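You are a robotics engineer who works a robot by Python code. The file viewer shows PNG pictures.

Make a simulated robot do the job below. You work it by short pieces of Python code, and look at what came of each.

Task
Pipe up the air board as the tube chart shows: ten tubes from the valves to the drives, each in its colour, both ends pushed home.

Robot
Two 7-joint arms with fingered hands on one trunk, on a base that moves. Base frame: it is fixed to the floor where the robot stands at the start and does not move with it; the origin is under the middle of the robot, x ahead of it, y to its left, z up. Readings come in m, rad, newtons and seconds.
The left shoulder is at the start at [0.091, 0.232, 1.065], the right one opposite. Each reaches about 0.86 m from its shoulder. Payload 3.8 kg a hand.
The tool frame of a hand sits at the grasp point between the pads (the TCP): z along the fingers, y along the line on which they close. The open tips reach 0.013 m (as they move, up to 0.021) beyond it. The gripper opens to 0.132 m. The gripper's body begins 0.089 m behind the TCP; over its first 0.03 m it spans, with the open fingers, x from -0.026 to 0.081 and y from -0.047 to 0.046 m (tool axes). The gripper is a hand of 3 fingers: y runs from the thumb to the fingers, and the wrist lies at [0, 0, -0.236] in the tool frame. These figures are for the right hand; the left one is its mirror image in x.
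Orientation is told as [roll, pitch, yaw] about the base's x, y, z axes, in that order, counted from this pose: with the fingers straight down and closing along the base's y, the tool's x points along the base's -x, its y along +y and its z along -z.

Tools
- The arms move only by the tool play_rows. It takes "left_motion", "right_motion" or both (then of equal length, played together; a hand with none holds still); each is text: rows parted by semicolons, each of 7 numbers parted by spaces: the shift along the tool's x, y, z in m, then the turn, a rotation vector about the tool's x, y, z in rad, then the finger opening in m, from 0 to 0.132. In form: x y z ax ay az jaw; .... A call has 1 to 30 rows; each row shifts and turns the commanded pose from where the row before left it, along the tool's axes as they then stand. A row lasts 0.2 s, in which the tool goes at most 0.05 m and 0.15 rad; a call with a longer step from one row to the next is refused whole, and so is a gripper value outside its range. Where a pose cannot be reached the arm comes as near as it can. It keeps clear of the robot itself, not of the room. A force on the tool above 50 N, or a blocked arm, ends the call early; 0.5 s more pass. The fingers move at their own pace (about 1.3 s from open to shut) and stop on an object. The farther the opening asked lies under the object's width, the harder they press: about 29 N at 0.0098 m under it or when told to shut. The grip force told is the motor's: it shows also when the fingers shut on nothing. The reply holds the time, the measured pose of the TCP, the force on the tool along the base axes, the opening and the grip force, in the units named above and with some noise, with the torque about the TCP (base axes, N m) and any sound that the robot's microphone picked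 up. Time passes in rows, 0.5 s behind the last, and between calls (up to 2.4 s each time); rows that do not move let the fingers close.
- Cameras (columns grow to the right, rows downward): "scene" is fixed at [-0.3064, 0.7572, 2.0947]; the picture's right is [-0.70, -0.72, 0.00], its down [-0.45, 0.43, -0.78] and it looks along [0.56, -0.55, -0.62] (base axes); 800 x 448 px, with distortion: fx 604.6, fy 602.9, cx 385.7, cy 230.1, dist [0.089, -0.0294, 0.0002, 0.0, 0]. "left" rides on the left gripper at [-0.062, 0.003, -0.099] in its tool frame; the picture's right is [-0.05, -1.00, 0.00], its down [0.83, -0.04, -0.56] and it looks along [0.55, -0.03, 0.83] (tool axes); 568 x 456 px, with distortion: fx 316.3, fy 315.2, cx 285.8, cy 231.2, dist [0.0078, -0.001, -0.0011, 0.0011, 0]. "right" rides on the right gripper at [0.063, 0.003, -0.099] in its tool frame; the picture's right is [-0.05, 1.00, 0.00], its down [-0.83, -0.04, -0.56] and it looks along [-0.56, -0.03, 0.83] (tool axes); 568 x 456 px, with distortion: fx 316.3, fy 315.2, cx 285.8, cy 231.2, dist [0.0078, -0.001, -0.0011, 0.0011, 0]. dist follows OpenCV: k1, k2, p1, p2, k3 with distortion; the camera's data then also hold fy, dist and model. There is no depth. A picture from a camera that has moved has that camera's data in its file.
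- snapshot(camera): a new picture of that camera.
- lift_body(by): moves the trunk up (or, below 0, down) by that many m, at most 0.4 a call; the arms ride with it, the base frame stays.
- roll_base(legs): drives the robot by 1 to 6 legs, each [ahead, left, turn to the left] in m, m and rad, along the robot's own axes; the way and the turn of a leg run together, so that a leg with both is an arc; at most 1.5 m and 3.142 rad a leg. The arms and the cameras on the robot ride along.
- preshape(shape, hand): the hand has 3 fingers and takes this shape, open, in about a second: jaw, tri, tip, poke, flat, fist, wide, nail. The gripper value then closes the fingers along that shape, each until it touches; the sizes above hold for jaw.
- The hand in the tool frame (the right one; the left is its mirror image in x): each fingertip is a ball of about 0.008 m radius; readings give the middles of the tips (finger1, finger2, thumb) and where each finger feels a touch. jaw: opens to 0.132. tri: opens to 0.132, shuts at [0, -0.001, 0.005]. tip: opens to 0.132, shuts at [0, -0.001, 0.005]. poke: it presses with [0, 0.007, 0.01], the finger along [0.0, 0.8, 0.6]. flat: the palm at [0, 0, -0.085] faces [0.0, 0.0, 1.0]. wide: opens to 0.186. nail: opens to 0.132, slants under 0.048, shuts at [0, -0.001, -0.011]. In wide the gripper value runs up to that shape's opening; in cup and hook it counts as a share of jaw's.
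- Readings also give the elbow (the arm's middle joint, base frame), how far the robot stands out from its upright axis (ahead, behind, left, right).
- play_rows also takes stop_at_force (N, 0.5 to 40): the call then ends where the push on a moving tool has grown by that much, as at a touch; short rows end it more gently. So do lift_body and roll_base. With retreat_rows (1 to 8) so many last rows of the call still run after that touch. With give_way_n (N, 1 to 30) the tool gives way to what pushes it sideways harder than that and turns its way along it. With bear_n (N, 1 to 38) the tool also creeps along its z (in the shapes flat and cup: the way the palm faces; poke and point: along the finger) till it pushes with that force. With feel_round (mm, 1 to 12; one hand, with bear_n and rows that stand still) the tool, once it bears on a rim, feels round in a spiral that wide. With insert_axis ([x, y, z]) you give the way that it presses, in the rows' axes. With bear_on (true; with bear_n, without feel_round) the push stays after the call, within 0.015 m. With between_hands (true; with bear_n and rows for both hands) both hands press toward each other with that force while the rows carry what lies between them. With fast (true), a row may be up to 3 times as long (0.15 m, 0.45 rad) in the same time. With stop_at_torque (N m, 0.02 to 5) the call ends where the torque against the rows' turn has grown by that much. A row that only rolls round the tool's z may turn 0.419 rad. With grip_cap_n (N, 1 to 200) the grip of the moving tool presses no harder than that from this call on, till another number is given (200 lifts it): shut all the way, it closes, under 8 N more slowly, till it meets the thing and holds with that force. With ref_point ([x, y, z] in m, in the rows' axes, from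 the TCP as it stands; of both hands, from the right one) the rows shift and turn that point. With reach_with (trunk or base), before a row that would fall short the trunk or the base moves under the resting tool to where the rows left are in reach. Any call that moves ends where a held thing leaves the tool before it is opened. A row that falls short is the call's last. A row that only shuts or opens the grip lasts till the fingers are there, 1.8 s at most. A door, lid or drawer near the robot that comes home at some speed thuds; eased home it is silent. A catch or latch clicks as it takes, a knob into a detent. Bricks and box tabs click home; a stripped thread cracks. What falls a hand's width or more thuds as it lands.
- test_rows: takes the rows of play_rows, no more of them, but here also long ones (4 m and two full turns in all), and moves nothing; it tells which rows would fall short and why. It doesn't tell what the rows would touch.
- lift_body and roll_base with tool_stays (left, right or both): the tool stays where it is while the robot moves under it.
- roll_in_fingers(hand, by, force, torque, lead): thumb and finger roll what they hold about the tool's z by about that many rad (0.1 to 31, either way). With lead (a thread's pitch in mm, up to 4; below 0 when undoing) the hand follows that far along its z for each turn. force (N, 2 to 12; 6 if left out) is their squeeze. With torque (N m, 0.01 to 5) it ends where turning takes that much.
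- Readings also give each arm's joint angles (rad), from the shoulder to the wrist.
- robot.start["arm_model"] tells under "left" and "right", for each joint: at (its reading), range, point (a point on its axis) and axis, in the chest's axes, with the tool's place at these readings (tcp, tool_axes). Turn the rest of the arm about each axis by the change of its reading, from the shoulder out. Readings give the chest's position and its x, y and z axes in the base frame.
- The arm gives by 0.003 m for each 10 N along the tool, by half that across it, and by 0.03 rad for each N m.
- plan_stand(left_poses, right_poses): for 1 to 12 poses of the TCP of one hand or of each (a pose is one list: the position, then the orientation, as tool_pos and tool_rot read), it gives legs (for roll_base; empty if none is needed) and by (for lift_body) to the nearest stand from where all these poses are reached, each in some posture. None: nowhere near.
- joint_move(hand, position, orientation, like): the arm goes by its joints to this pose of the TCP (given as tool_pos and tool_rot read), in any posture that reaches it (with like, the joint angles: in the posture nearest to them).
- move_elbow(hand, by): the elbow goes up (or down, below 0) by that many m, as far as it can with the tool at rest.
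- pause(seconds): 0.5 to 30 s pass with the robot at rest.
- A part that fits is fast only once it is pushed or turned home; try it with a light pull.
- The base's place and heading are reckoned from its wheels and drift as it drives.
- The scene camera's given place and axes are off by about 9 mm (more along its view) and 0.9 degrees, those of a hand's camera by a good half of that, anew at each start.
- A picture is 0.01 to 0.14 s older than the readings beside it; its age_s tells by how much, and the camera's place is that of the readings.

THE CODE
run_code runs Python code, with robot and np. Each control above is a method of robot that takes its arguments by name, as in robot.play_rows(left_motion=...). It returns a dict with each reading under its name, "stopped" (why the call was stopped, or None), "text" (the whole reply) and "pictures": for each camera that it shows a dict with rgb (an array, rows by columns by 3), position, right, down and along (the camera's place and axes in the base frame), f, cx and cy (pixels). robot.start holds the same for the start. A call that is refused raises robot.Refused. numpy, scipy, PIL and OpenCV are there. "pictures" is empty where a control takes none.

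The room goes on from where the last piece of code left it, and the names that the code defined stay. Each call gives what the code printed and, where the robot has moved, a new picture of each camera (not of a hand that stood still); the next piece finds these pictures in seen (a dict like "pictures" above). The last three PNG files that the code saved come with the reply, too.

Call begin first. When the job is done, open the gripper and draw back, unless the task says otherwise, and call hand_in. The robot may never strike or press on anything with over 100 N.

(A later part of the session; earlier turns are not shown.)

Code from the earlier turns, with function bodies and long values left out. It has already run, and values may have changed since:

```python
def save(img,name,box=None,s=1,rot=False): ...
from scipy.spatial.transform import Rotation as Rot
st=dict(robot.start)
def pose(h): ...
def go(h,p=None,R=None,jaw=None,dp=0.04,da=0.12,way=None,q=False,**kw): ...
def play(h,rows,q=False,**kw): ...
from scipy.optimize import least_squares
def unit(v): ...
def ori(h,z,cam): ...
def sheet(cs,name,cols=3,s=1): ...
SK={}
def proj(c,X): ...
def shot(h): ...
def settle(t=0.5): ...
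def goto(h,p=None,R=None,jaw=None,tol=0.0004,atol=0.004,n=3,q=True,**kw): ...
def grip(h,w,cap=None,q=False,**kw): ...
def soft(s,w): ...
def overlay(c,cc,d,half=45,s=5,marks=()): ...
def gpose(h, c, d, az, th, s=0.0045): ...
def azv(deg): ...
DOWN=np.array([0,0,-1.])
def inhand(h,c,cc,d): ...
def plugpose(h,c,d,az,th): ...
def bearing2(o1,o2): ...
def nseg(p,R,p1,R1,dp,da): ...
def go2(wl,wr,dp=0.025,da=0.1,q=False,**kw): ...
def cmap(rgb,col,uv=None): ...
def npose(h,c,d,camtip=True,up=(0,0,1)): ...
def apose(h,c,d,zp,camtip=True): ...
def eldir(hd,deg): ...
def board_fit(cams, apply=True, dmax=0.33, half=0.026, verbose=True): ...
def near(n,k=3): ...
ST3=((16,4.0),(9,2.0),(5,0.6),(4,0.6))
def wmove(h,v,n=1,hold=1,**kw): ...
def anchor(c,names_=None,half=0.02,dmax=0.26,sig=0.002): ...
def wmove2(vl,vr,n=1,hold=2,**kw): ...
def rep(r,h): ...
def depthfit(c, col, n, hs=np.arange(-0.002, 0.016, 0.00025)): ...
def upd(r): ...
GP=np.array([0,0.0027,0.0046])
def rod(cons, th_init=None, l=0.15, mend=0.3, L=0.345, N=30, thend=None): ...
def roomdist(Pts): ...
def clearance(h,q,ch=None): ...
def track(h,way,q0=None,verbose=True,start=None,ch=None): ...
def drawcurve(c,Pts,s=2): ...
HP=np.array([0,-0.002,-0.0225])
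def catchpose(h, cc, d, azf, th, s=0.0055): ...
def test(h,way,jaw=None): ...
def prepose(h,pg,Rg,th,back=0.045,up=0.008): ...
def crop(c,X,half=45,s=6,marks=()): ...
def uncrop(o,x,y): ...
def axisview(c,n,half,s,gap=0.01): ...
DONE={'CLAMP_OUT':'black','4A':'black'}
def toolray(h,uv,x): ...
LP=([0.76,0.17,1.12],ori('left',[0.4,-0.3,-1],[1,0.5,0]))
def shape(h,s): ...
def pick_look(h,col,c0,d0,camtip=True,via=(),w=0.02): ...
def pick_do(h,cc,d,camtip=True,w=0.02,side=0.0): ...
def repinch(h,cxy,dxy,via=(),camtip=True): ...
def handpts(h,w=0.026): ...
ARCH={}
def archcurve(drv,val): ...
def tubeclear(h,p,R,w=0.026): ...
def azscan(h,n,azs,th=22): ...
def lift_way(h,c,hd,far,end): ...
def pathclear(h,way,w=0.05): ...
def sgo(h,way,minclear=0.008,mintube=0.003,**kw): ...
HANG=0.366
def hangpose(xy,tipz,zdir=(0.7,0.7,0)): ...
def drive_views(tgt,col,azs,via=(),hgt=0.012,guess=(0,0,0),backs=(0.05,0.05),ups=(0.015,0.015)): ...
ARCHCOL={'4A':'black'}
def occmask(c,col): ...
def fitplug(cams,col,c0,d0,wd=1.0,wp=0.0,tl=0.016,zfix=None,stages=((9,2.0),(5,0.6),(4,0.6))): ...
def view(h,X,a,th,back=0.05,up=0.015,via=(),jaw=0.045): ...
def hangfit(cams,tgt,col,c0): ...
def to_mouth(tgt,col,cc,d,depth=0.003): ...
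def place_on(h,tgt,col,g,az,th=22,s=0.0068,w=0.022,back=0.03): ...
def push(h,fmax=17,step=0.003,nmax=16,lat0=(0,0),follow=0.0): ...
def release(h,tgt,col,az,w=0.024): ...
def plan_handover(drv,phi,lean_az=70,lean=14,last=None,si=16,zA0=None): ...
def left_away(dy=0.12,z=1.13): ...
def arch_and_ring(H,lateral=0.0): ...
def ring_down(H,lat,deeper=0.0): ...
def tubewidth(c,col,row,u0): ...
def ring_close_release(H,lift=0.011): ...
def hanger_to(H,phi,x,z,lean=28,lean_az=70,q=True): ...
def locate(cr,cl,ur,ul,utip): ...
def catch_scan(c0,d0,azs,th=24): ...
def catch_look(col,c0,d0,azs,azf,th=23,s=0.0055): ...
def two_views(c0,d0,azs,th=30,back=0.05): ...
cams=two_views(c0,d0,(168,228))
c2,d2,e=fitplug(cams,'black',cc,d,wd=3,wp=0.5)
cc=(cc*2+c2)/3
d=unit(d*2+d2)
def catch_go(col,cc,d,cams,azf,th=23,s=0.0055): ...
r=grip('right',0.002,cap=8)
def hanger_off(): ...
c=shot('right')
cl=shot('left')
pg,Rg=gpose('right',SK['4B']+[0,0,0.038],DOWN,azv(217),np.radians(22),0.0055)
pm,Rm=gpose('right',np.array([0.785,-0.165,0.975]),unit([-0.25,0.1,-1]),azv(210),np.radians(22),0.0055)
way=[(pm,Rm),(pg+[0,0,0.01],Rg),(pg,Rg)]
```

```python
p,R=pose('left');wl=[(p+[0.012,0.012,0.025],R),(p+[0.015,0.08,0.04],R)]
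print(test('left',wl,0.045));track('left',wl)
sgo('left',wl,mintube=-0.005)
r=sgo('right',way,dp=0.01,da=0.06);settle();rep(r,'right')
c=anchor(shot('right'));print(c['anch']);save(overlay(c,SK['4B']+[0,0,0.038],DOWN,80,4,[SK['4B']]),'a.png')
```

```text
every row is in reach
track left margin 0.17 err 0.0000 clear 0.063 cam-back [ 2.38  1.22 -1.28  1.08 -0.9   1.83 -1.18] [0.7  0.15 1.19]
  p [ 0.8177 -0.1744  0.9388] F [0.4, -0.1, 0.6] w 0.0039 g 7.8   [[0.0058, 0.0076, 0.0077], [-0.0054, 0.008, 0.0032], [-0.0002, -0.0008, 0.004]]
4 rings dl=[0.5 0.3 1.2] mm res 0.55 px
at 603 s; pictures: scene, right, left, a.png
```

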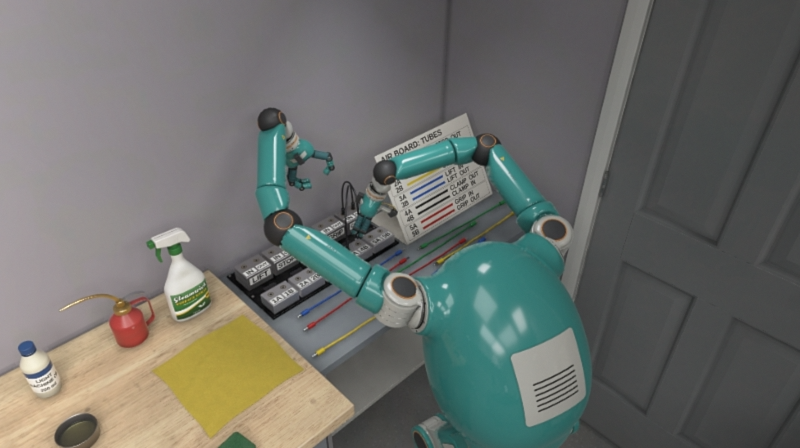

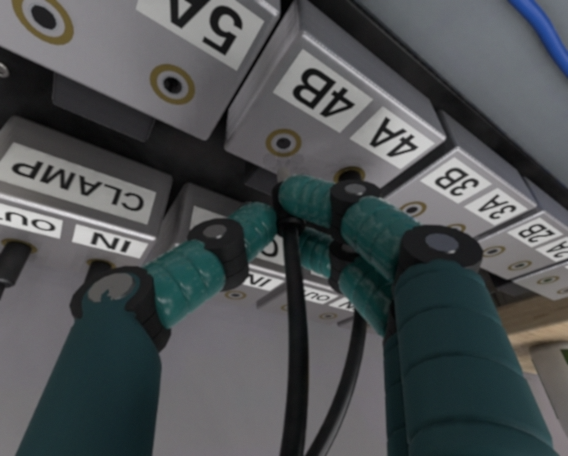

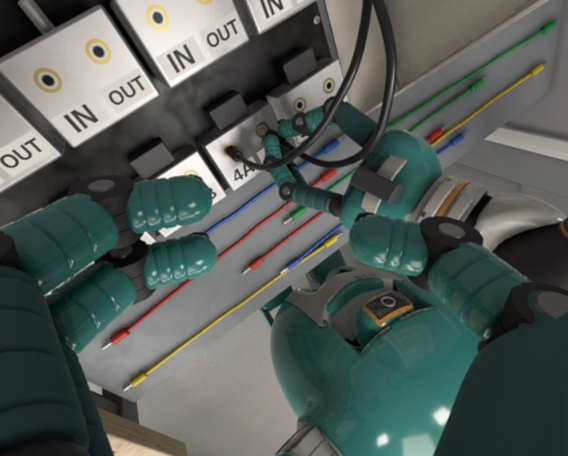

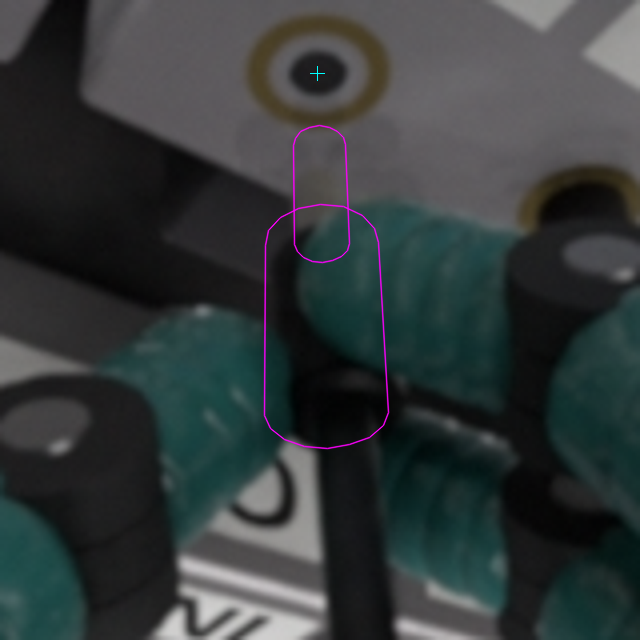

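```python
X=SK['4B']+[0,0,0.03]
for a,th in((125,33),(115,33),(105,35),(75,38),(65,35)):
    pg_,Rg_=gpose('left',X,DOWN,azv(a),np.radians(th));w=[(pg_+azv(a)*0.12+[0,0,0.1],Rg_),(pg_+azv(a)*0.10+[0,0,0.015],Rg_)]
    track('left',w);print(a,th,test('left',w,0.06)[:150],pathclear('left',w,0.06))
```

```text
track left margin 0.09 err 0.0000 clear 0.065 cam-back [ 1.82  1.8  -1.02  2.43 -1.46  1.02  2.03] [0.59 0.3  1.14]
125 33 every row is in reach (np.float64(0.05741906176658563), '4A at z0.94 toolz 4')
track left margin 0.19 err 0.0000 clear 0.064 cam-back [ 1.84  1.83 -1.1   2.31 -1.29  0.98  1.65] [0.59 0.31 1.14]
115 33 every row is in reach (np.float64(0.0556981837993513), '4A at z0.94 toolz 4')
track left margin 0.18 err 0.0000 clear 0.063 cam-back [ 1.85  1.82 -1.17  2.18 -1.11  0.95  1.27] [0.59 0.31 1.14]
105 35 every row is in reach (np.float64(0.05603127941676445), '4A at z0.94 toolz 4')
track left margin 0.16 err 0.0000 clear 0.057 cam-drives [ 1.96  1.57 -1.35  1.66 -0.76  1.25  0.43] [0.65 0.26 1.12]
75 38 every row is in reach (np.float64(0.04542351952132831), '4A at z0.94 toolz 5')
track left margin 0.16 err 0.0000 clear 0.055 cam-back [ 2.05  1.44 -1.42  1.48 -0.77  1.4   0.27] [0.68 0.22 1.13]
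65 35 every row is in reach (np.float64(0.04449731580514287), '4A at z0.94 toolz 5')
at 603 s; pictures: scene
```

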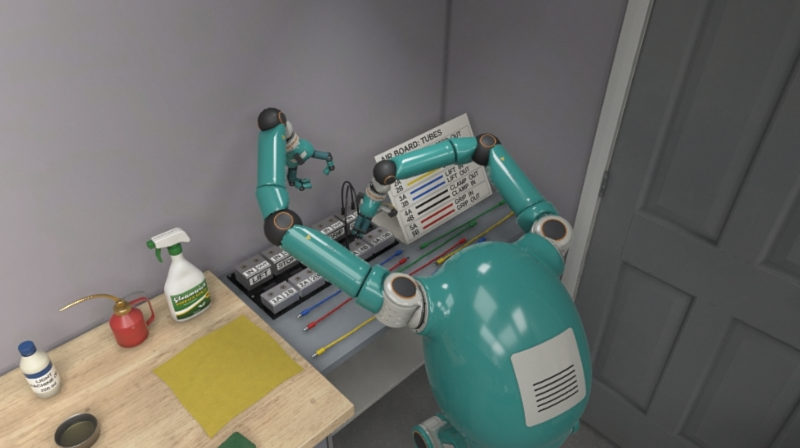

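```python
shape('left','jaw')
def sideview(n,a=118,th=35,back=0.085,via=True):
    X=SK[n]+[0,0,0.03];pg_,Rg_=gpose('left',X,DOWN,azv(a),np.radians(th))
    w=([(pg_+azv(a)*(back+0.02)+[0,0,0.1],Rg_)] if via else [])+[(pg_+azv(a)*back+[0,0,0.008],Rg_)]
    sgo('left',w,jaw=0.07);settle()
def both(n,half=40,s=7):
    cl=anchor(shot('left'));cr=anchor(shot('right'));print(cl['anch'],'|',cr['anch'])
    k=[crop(cr,SK[n]+[0,0,0.022],56,5,[SK[n]]),crop(cl,SK[n]+[0,0,0.022],half,s,[SK[n]])]
    save(np.hstack([k[0][0],k[1][0]]),'a.png');return cr,cl,k
sideview('4B');cr,cl,k=both('4B')
```

```text
5 rings dl=[-0.6  0.3 -1.3] mm res 0.35 px | 4 rings dl=[0.6 0.3 1.1] mm res 0.51 px
at 610 s; pictures: scene, left, a.png
```

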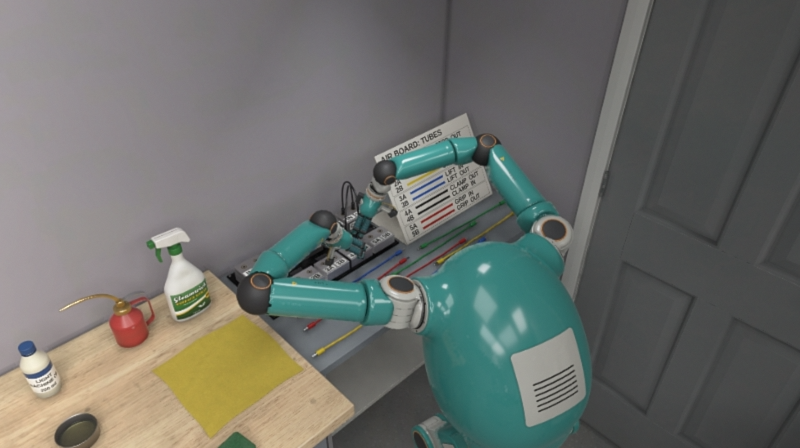

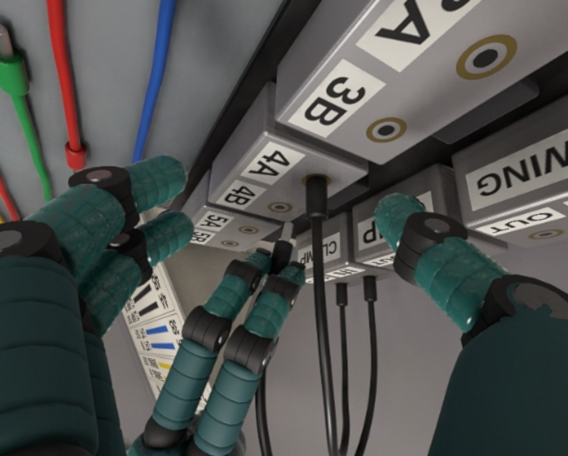

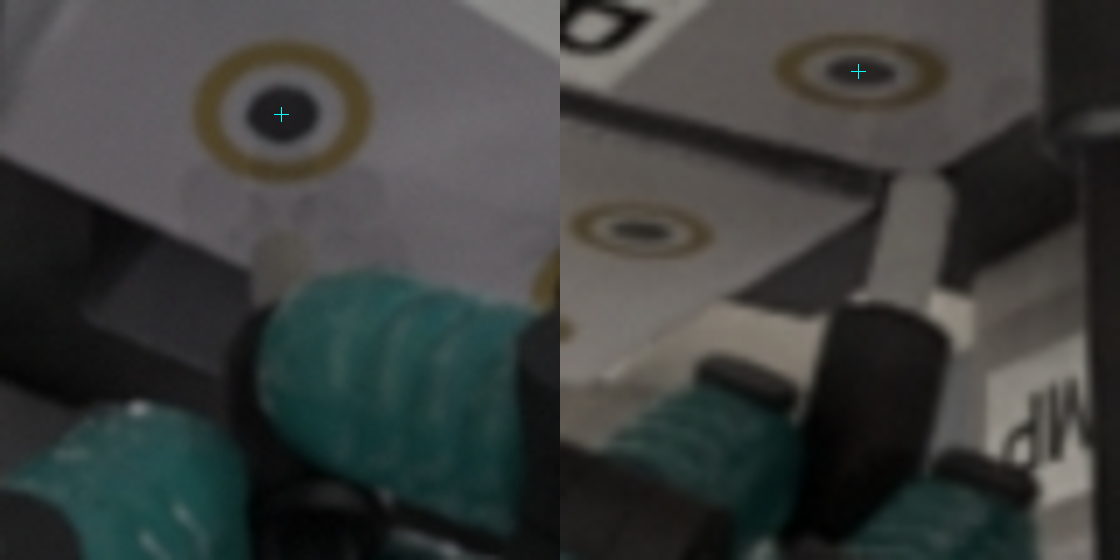

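```python
def axisfit(obs,c0,d0):
    # obs: (cam,uv,s) with s the distance from the sleeve centre toward the tip; s None = any point on the axis
    def mk(x): return c0+x[:3]*1e-3,unit(d0+np.array([x[3],x[4],0]))
    def f(x):
        c,d=mk(x);r=[]
        for cam,uv,s in obs:
            if s is None:
                a,b=proj(cam,np.array([c,c+d*0.01]));t=(b-a)/np.linalg.norm(b-a);r.append((np.array(uv)-a)@np.array([-t[1],t[0]]))
            else:
                a,b=proj(cam,np.array([c+d*s,c+d*(s+0.005)]));t=(b-a)/np.linalg.norm(b-a);e=np.array(uv)-a;r+=[e@np.array([-t[1],t[0]]),0.4*(e@t)]
        return np.array(r)
    so=least_squares(f,np.zeros(5));c,d=mk(so.x);print('res',np.round(so.fun,1));return c,d
U=lambda i,x,y:uncrop(k[i][1],x,y)
cc,d=axisfit([(cr,U(0,281,245),0.026),(cr,U(0,322,520),-0.011),(cl,U(1,362,180),0.026),(cl,U(1,330,320),0.011),(cl,U(1,298,470),None)],SK['4B']+[0,0,0.038],DOWN)
print(cc,d,(cc+d*0.026-SK['4B'])*1000,inhand('right',cr,cc,d))
save(np.hstack([overlay(c,cc,d,56,5,[SK['4B']]) for c in (cr,cl)]),'a.png')
```

```text
res [ 0.1  0.1  0.   0.3  0.  -0.3 -0.  -0.2  0.2]
[ 0.8175 -0.1689  0.9273] [ 0.1756  0.0313 -0.984 ] [ 5.5741  3.4265 10.6765] (array([0.0022, 0.0045, 0.0125]), array([ 0.2182, -0.0768,  0.9729]))
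at 610 s; pictures: a.png
```

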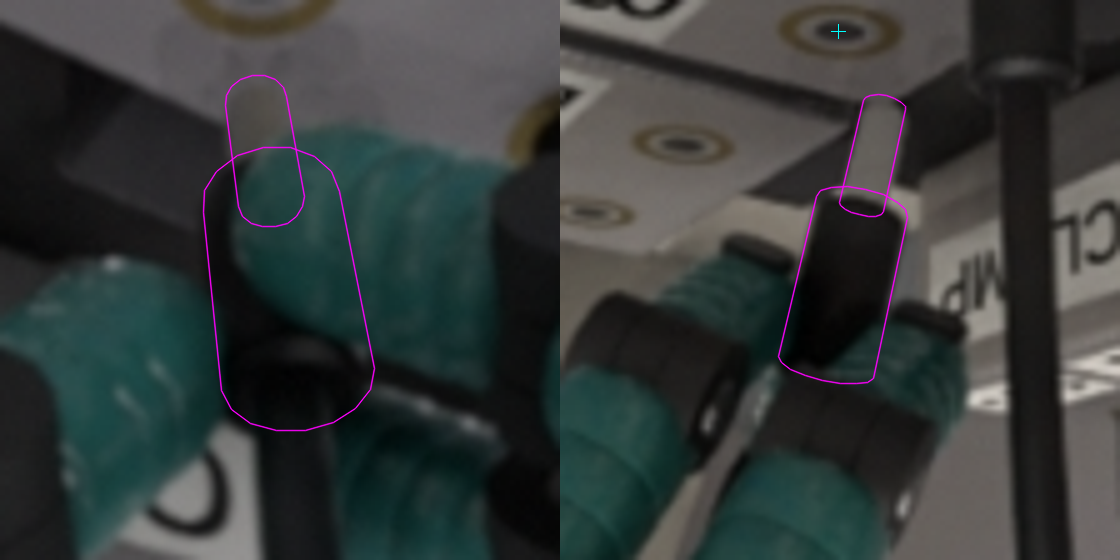

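```python
def upright(n,cc,d,hh=0.004,gain=1.0):
    p,R=pose('right');ax=np.cross(d,DOWN);ang=np.arcsin(np.linalg.norm(ax))*gain;Q=Rot.from_rotvec(unit(ax)*ang).as_matrix()
    tip=cc+d*0.026;T=SK[n]+[0,0,hh];p2=T+Q@(p-tip);R2=Q@R
    print(' turn %.1f deg, clear'%np.degrees(ang),tubeclear('right',p2,R2,0.003))
    go('right',p2+[0,0,0.003],R2,dp=0.005,da=0.04,q=True);goto('right',p2,R2,dp=0.004,n=2);settle()
    p3,R3=pose('right');Q=R3@R.T;return p3+Q@(cc-p),Q@d
cc1,d1=upright('4B',cc,d)
cr,cl,k=both('4B')
save(np.vstack([np.hstack([k[0][0],k[1][0]]),np.hstack([overlay(c,cc1,d1,56,5,[SK['4B']]) for c in (cr,cl)])]),'a.png')
```

```text
turn 10.3 deg, clear (np.float64(0.009321799111970463), '4A at z0.97 toolz -31')
3 rings dl=[-0.5  0.5 -1.2] mm res 0.11 px | 4 rings dl=[ 0.  -0.3  0.3] mm res 0.32 px
at 614 s; pictures: scene, right, a.png
```

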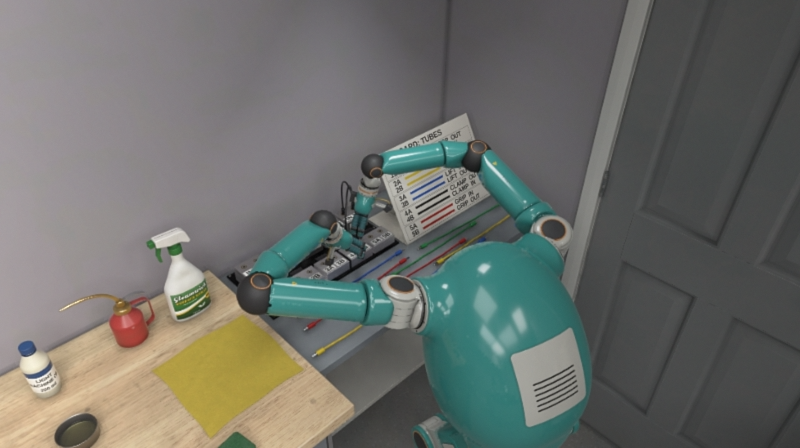

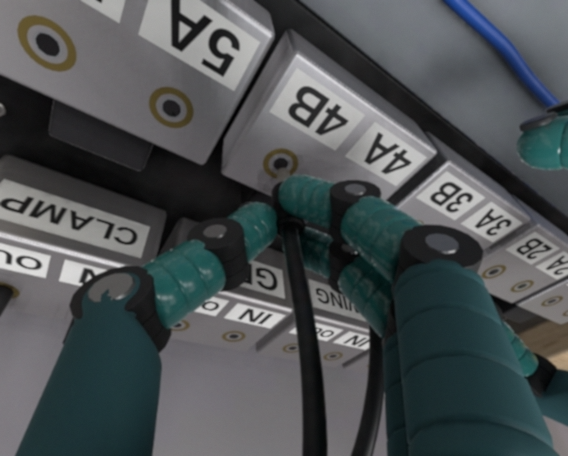

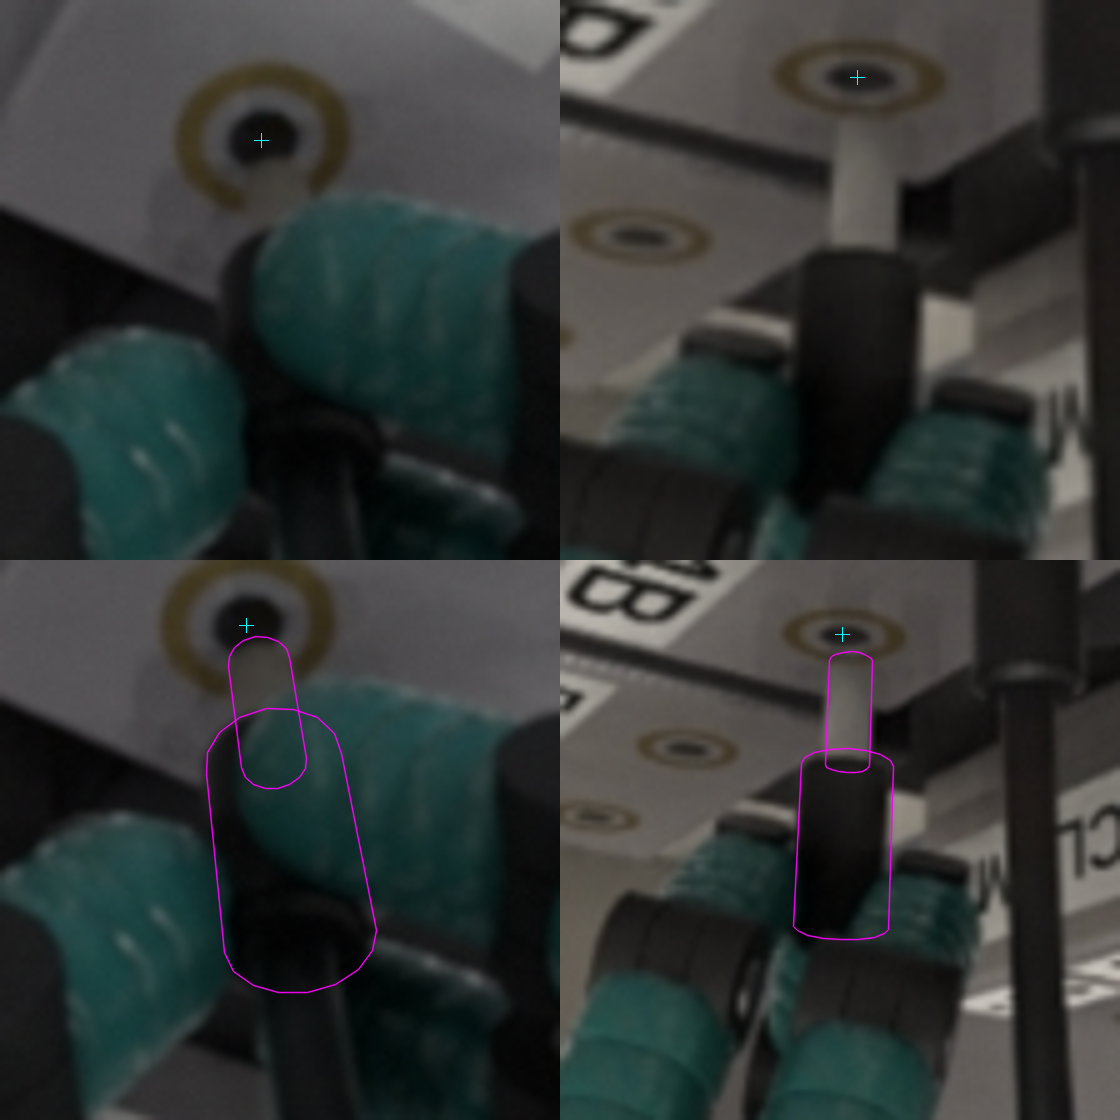

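```python
e=cc1+d1*0.026-SK['4B'];print(e*1000,d1)
wmove('right',[-e[0]*0.7,-e[1]*0.7,-0.003],1,2)
sn=push('right');cr,cl,k=both('4B')
```

```text
[0.6642 1.3743 4.1557] [-0.0039 -0.0049 -1.    ]
 push 0:0N, -4:1N, -4:3N, -7:3N, -10:5N, -11:8N, -13:9N, -17:11N snap, -17:13N, -18:15N, -21:16N | side [0.4 0.1] w 5.6
2 rings dl=[-0.4  0.5 -1.3] mm res 0.07 px | 3 rings dl=[-0.7 -1.1 -0.3] mm res 0.47 px
at 624 s; pictures: scene, right, a.png
```

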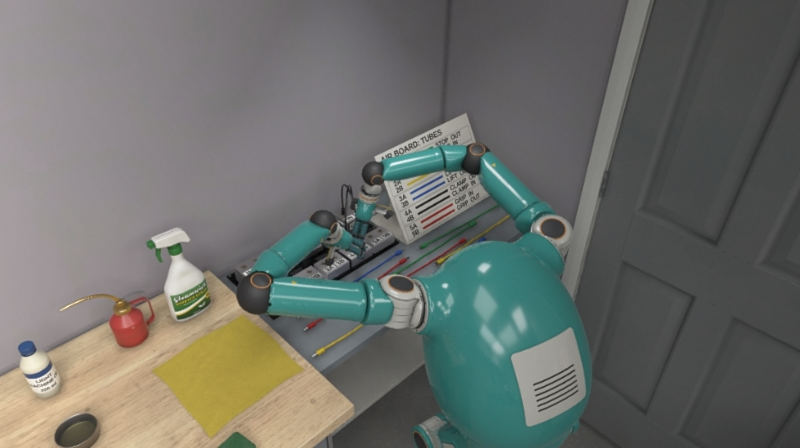

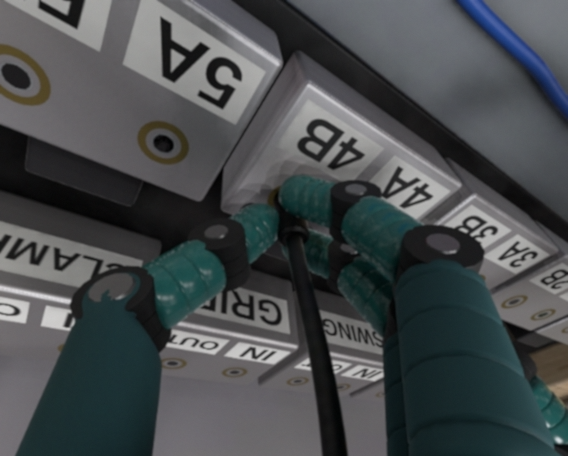

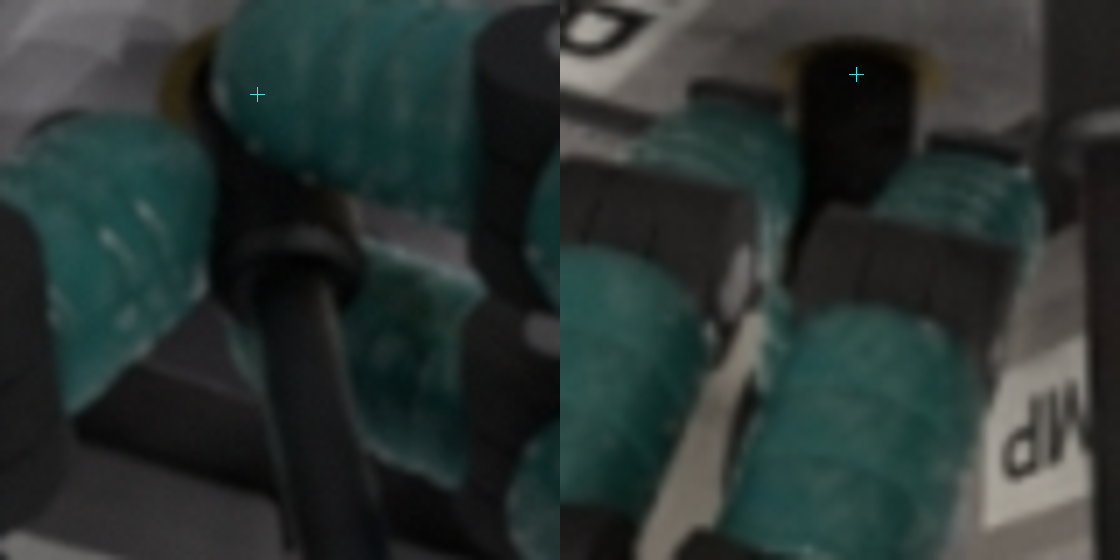

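```python
im,g=release('right','4B','black',217)
ARCH['4B']=archcurve('CLAMP_IN','4B');ARCHCOL['4B']='black';print(DONE)
cl=anchor(shot('left'));print(depthfit(cl,'black','4B')[0],depthfit(cl,'black','4A')[0])
save(np.hstack([im,axisview(cl,'4B',44,5,0.0)]),'a.png')
p,R=pose('right');sgo('right',[(p+[-0.05,-0.02,0.03],R),(np.array([0.68,-0.15,1.03]),ori('right',DOWN,azv(150)))],jaw=0.05)
p,R=pose('left');sgo('left',[(p+[-0.01,0.04,0.08],R),(np.array([0.80,0.17,1.12]),ori('left',[0.15,-0.3,-1],[-0.3,1,0]))],jaw=0.06)
print(LP)
```

```text
final gap -1.3 [-0.0111 -0.0275 -0.9996] 3 rings dl=[-0.4 -0.5  0.4] mm res 0.24 px
{'CLAMP_OUT': 'black', '4A': 'black', 'CLAMP_IN': 'black'}
-0.5515367900592523 -0.2379082568162474
([0.76, 0.17, 1.12], array([[-0.8398, -0.4082,  0.3578],
       [-0.5112,  0.8165, -0.2683],
       [-0.1826, -0.4082, -0.8944]]))
at 632 s; pictures: scene, right, left, a.png
```

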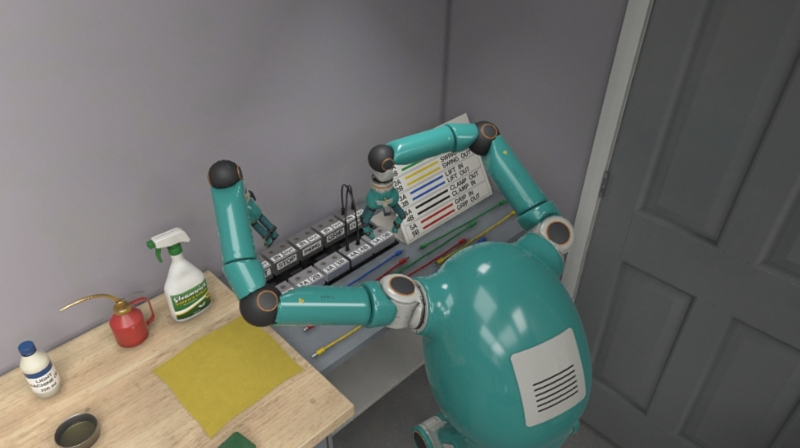

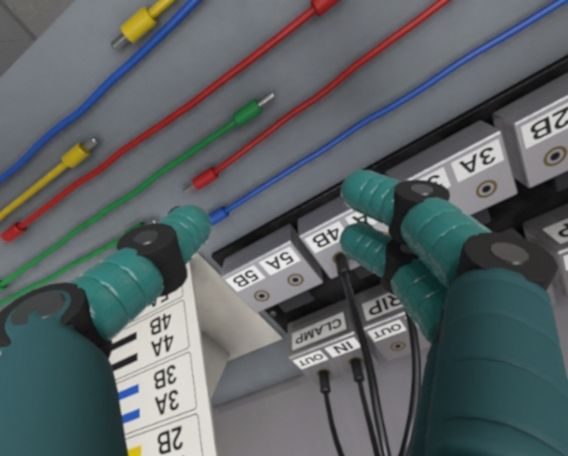

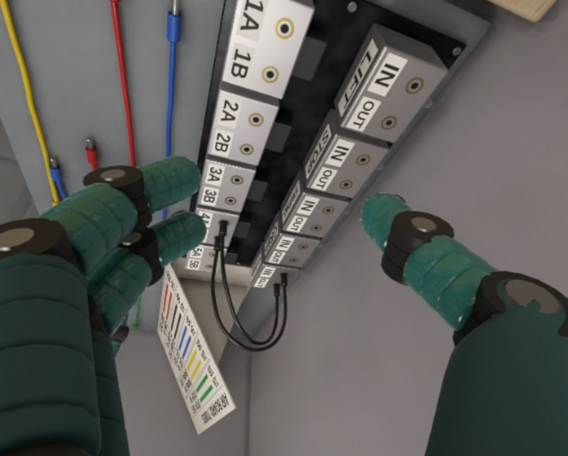

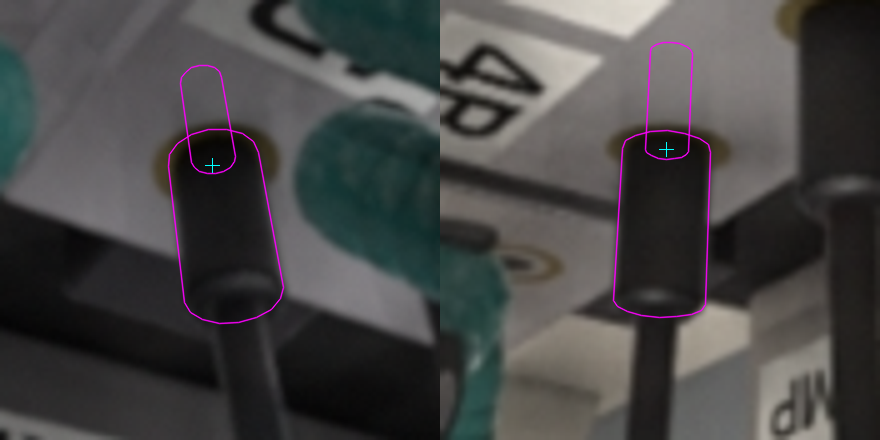

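```python
DONE['4B']='black'
drv,val,col='GRIP_OUT','5B','red'
cc,d=pick_look('right',col,[0.630,-0.081],[0,1])
```

```text
plug [ 0.6314 -0.0807  0.8564] [ 0.6317 -0.0807  0.8564] [-0.0258  0.9997 -0.    ] 0.08 0.06
at 638 s; pictures: scene, right, a.png
```

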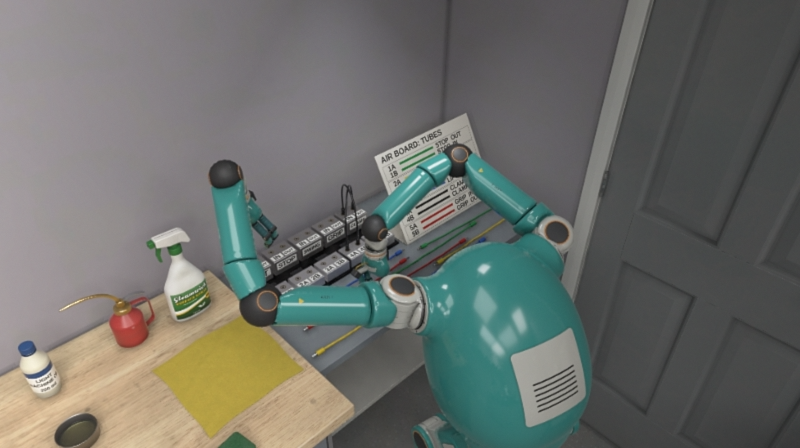

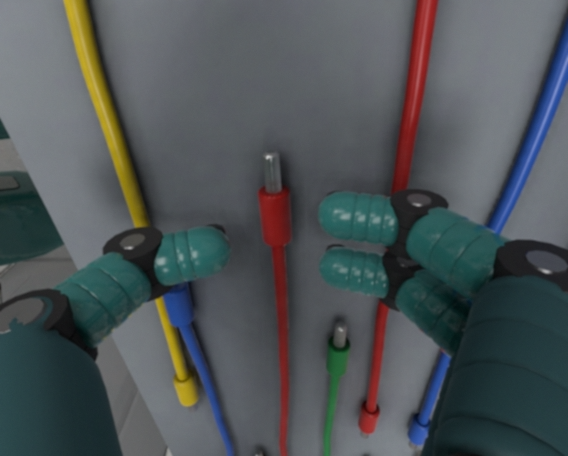

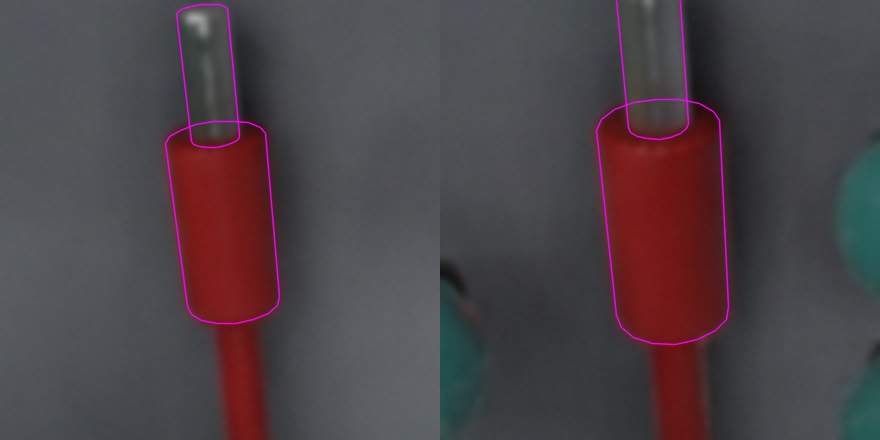

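```python
pick_do('right',cc,d,w=0.02,side=0)
```

```text
down [ 0.6322 -0.0802  0.8475] [-0.4727  0.454   2.6207] [-1.1, -0.3, 3.1]
  p [ 0.633  -0.0814  0.8688] F [-0.13, 0.16, -0.29] w 0.0074 g 9.3   [[0.0109, 0.0044, -0.0111], [-0.0102, 0.0048, -0.0095], [0.0003, -0.0069, -0.0105]]
   tips [[0.0117, 0.0116, -0.0105], [-0.0118, 0.0111, -0.0114], [-0.0001, -0.0129, -0.0118]]
at 649 s; pictures: scene, right, b.png
```

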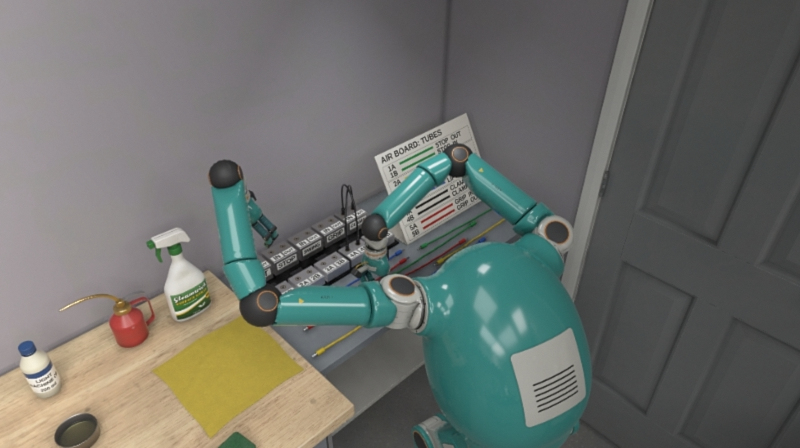

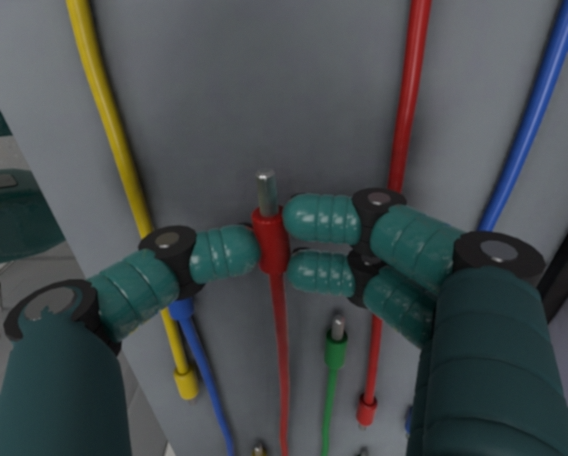

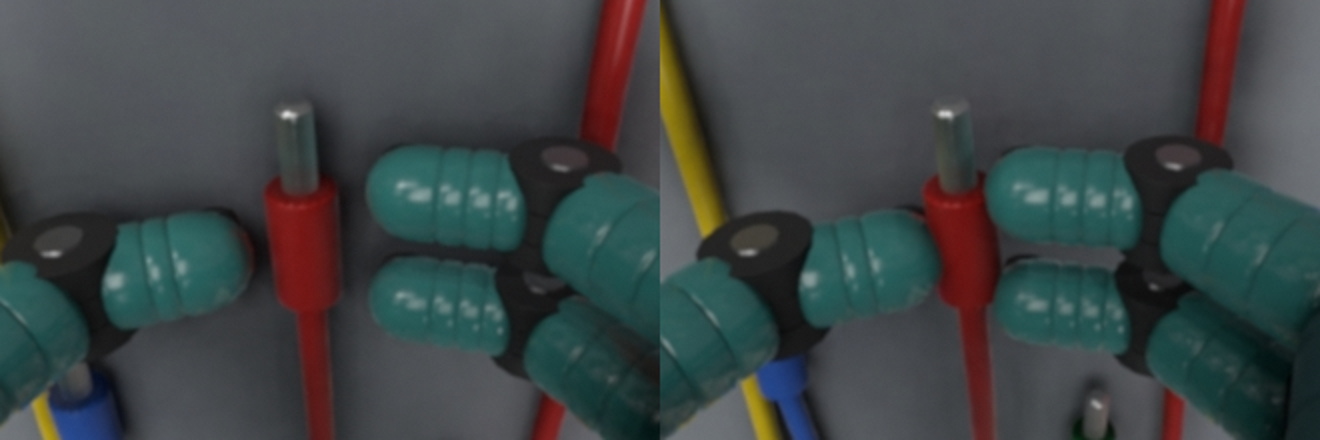

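```python
print(HANG)
r=sgo('right',lift_way('right',cc,d,None,[0.68,-0.14,1.35]),dp=0.02,da=0.1);settle(1);rep(st,'right');rep(r,'right')
S_=SK[drv]
way=[hangpose([0.72,-0.06],0.95),hangpose([0.80,-0.03],0.95),hangpose([0.90,-0.06],0.95),hangpose(S_[:2]+[0,0.03],0.94),hangpose(S_[:2],S_[2]+0.012)]
track('right',way);print(test('right',way,0.0))
```

```text
0.366
  p [ 0.6903 -0.1312  1.3498] F [0.23, -0.23, -0.14] w 0.0069 g 9.0   [[0.0104, 0.0052, -0.0107], [-0.01, 0.0045, -0.0102], [0.0006, -0.0075, -0.0104]]
  p [ 0.6904 -0.1312  1.35  ] F [0.0, -0.4, 0.3] w 0.0069 g 9.3   [[0.0111, 0.0056, -0.0097], [-0.0098, 0.0052, -0.009], [0.0003, -0.0071, -0.0093]]
track right margin 0.35 err 0.0001 clear 0.114 fore-chart [ 2.13  0.42 -0.4   1.2   1.11 -0.86  1.63] [ 0.63 -0.47  1.1 ]
every row is in reach
at 656 s; pictures: scene, right
```

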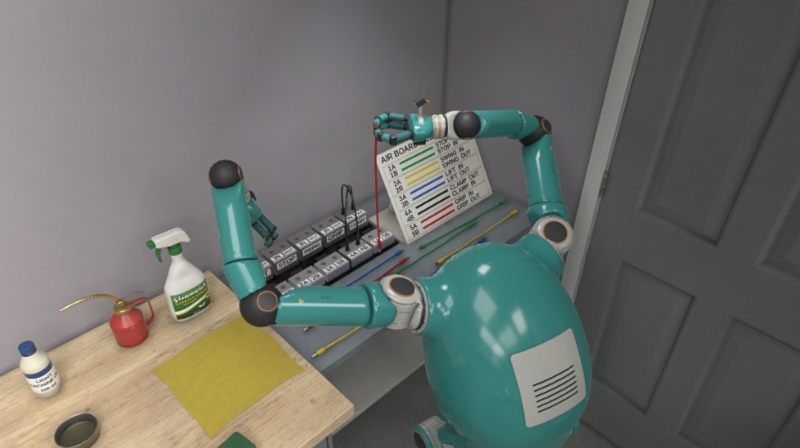

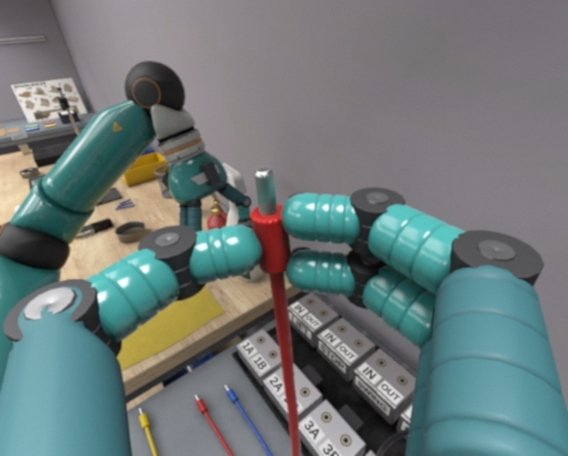

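```python
r=sgo('right',way,dp=0.02,da=0.08);settle(1)
def hang_views(drv,col):
    c0=SK[drv]+[0,0,0.038];shape('left','jaw')
    cams=[view('left',c0,112,33,via=[(np.array([0.90,SK[drv][1]+0.2,1.06]),ori('left',[0.2,-0.5,-1],[0,1,0]))]),view('left',c0,78,25,0.04,0.005)]
    return hangfit(cams,drv,col,c0)
cc,d=hang_views(drv,col)
```

```text
3 rings dl=[-1.4 -1.5 -0.5] mm res 0.07 px
2 rings dl=[-0.2 -0.2 -0.3] mm res 0.10 px
tip-socket [ 7.3638  4.1976 15.1286] [ 0.009   0.0327 -0.9994] 0.08
at 668 s; pictures: scene, right, left, a.png
```

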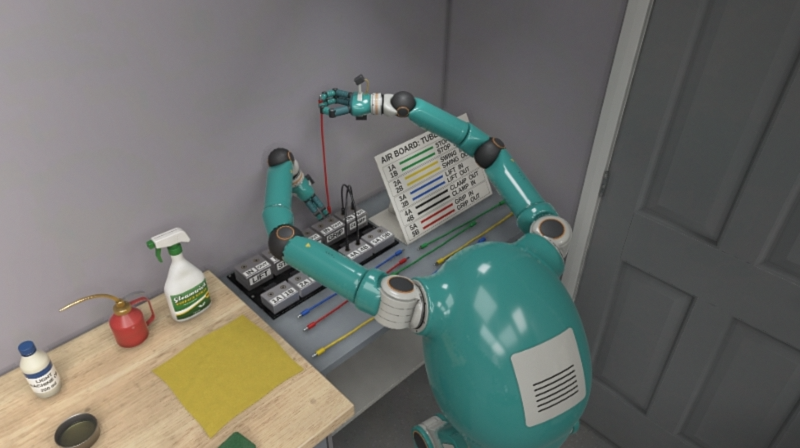

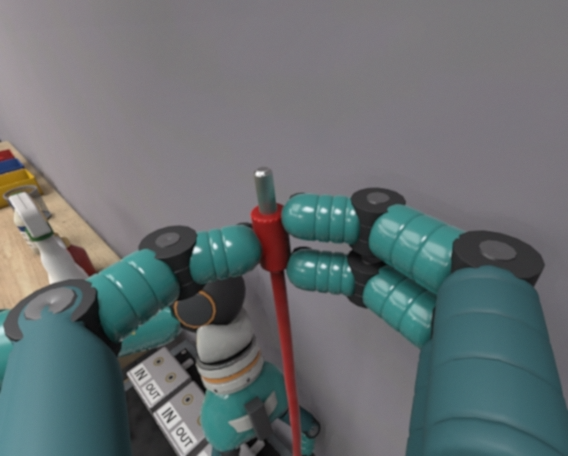

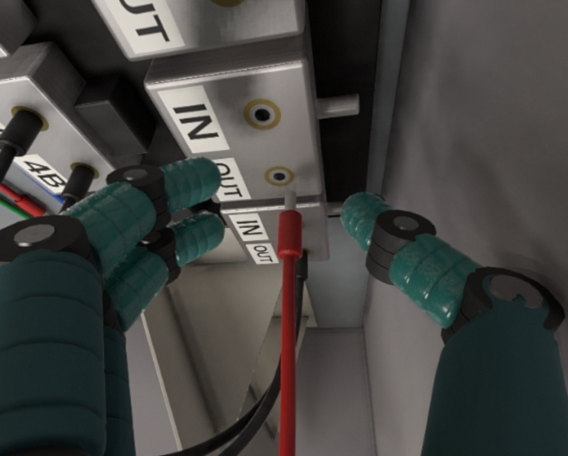

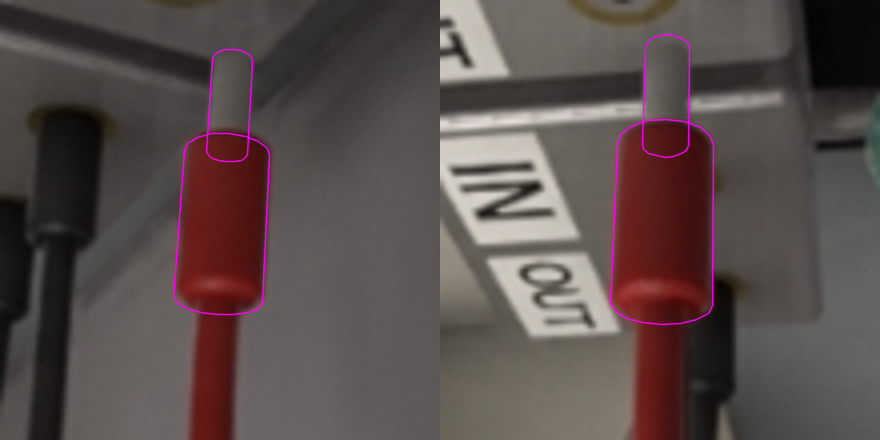

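```python
g=to_mouth(drv,col,cc,d)
if g<14.2:
    im,g=place_on('left',drv,col,g,88);save(im,'b.png')
```

```text
tip [8.6 1.2 2.8] 0.13
 tip [6.1 1.6 2.3] 0.12
 tip [-12.6  -2.5   4.5] 0.09
 tip [-16.7  -4.2   2.3] 0.12
 right moved [ 0.3 -0.8 -5.5]
 gap 28.8 [-0.8079  0.1634 -0.5663]
at 687 s; pictures: scene, right, a.png
```

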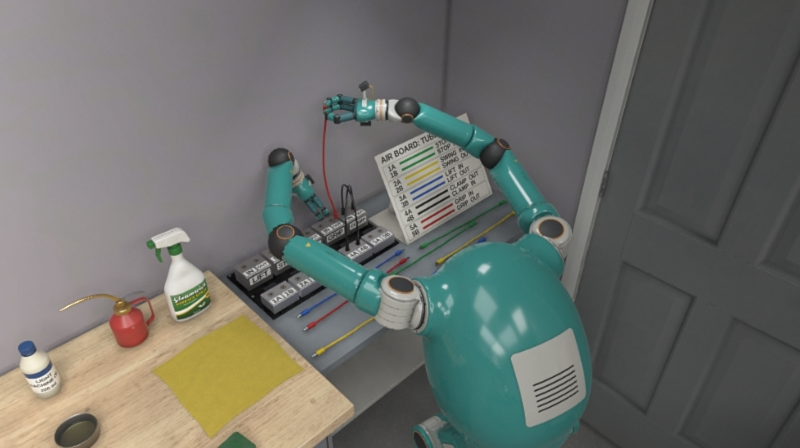

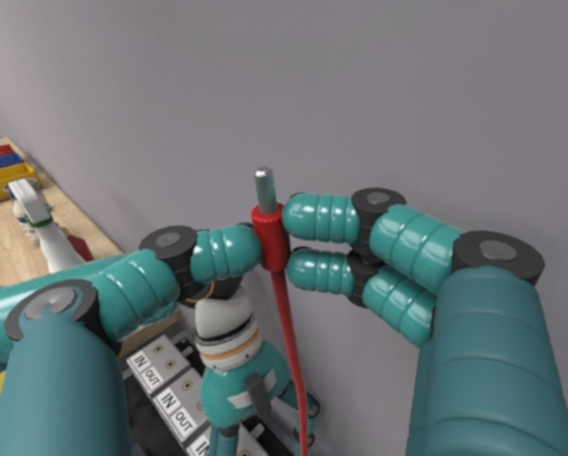

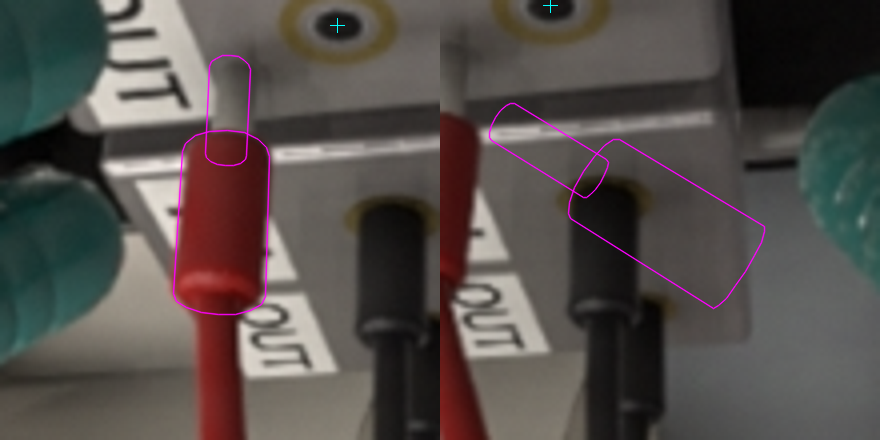

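```python
wmove('right',[0,0,0.018],5,1)
c0=SK[drv]+[0,0,0.038]
def redc(c,X,half=70):
    u=proj(c,X)[0].astype(int);a=c['rgb'].astype(float);m=(a[...,0]>1.8*a[...,1])&(a[...,0]>60)
    ys=np.nonzero(m.any(1))[0];y0=ys.min();xs=np.nonzero(m[y0+15])[0];return y0,xs.mean()
for i in range(8):
    c=shot('left');print('%.2f'%st['time'] if 'time' in st else '',redc(c,c0),pose('right')[0])
    settle(0.5)
```

```text
(np.int64(185), np.float64(19.5)) [ 0.9458 -0.174   1.3158]
 (np.int64(185), np.float64(19.0)) [ 0.9458 -0.1742  1.3157]
 (np.int64(185), np.float64(19.0)) [ 0.946  -0.1743  1.3156]
 (np.int64(185), np.float64(19.5)) [ 0.9459 -0.1742  1.3156]
 (np.int64(185), np.float64(19.5)) [ 0.9458 -0.1742  1.3157]
 (np.int64(185), np.float64(19.0)) [ 0.9459 -0.1743  1.3157]
 (np.int64(185), np.float64(19.5)) [ 0.946  -0.1743  1.3156]
 (np.int64(185), np.float64(19.0)) [ 0.9459 -0.1742  1.3156]
at 693 s; pictures: scene, right
```

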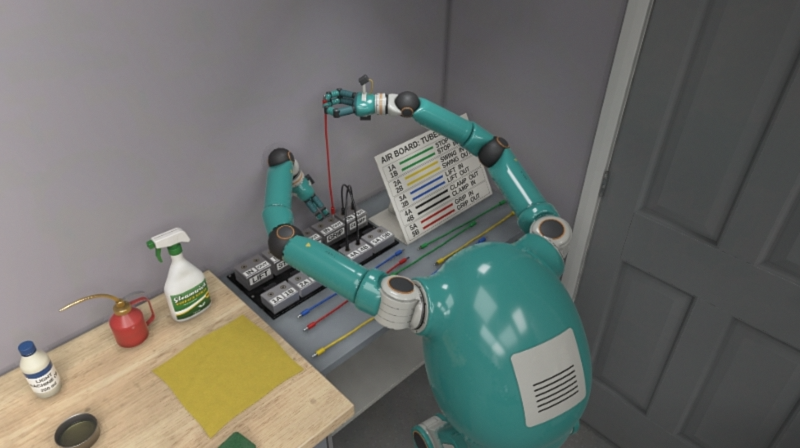

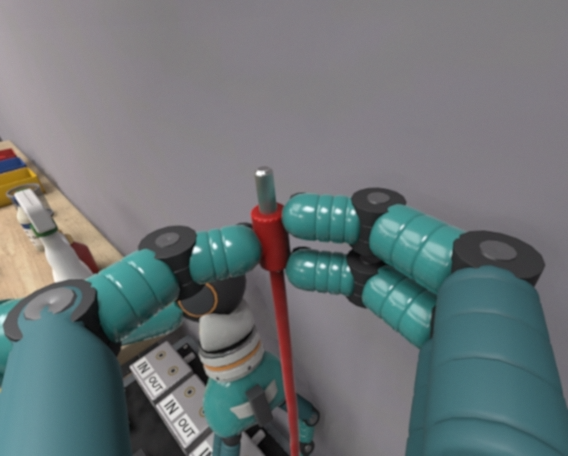

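```python
c0=SK[drv]+[0,0,0.038]
for i in range(4):
    c=anchor(shot('left'));c_,d_,e=fitplug([c],col,c0,DOWN,stages=((24,6.0),)+ST3);print(np.round((c_+d_*0.026-SK[drv])*1000,1),d_,'%.2f'%e,proj(c,c_));settle(0.5)
cams=[c,view('left',c0,112,33)]
cc,d=hangfit(cams,drv,col,c0);print(pose('right')[0])
```

```text
[-3.1 -4.9 13.6] [ 0.0192  0.0314 -0.9993] 0.07 [[271.2605 241.6357]]
[-3.1 -5.2 13.8] [ 0.0139  0.005  -0.9999] 0.07 [[270.5003 241.3421]]
[-3.  -5.  13.5] [ 0.0191  0.0339 -0.9992] 0.07 [[271.5385 241.8485]]
[-3.  -5.1 13.6] [ 0.0186  0.0268 -0.9995] 0.07 [[271.2929 241.6937]]
3 rings dl=[ 0.3 -1.2  0.1] mm res 0.10 px
tip-socket [ -4.5962 -10.7089  11.1083] [ 0.0047 -0.0036 -1.    ] 0.12
[ 0.9474 -0.1737  1.3163]
at 697 s; pictures: scene, left, a.png
```

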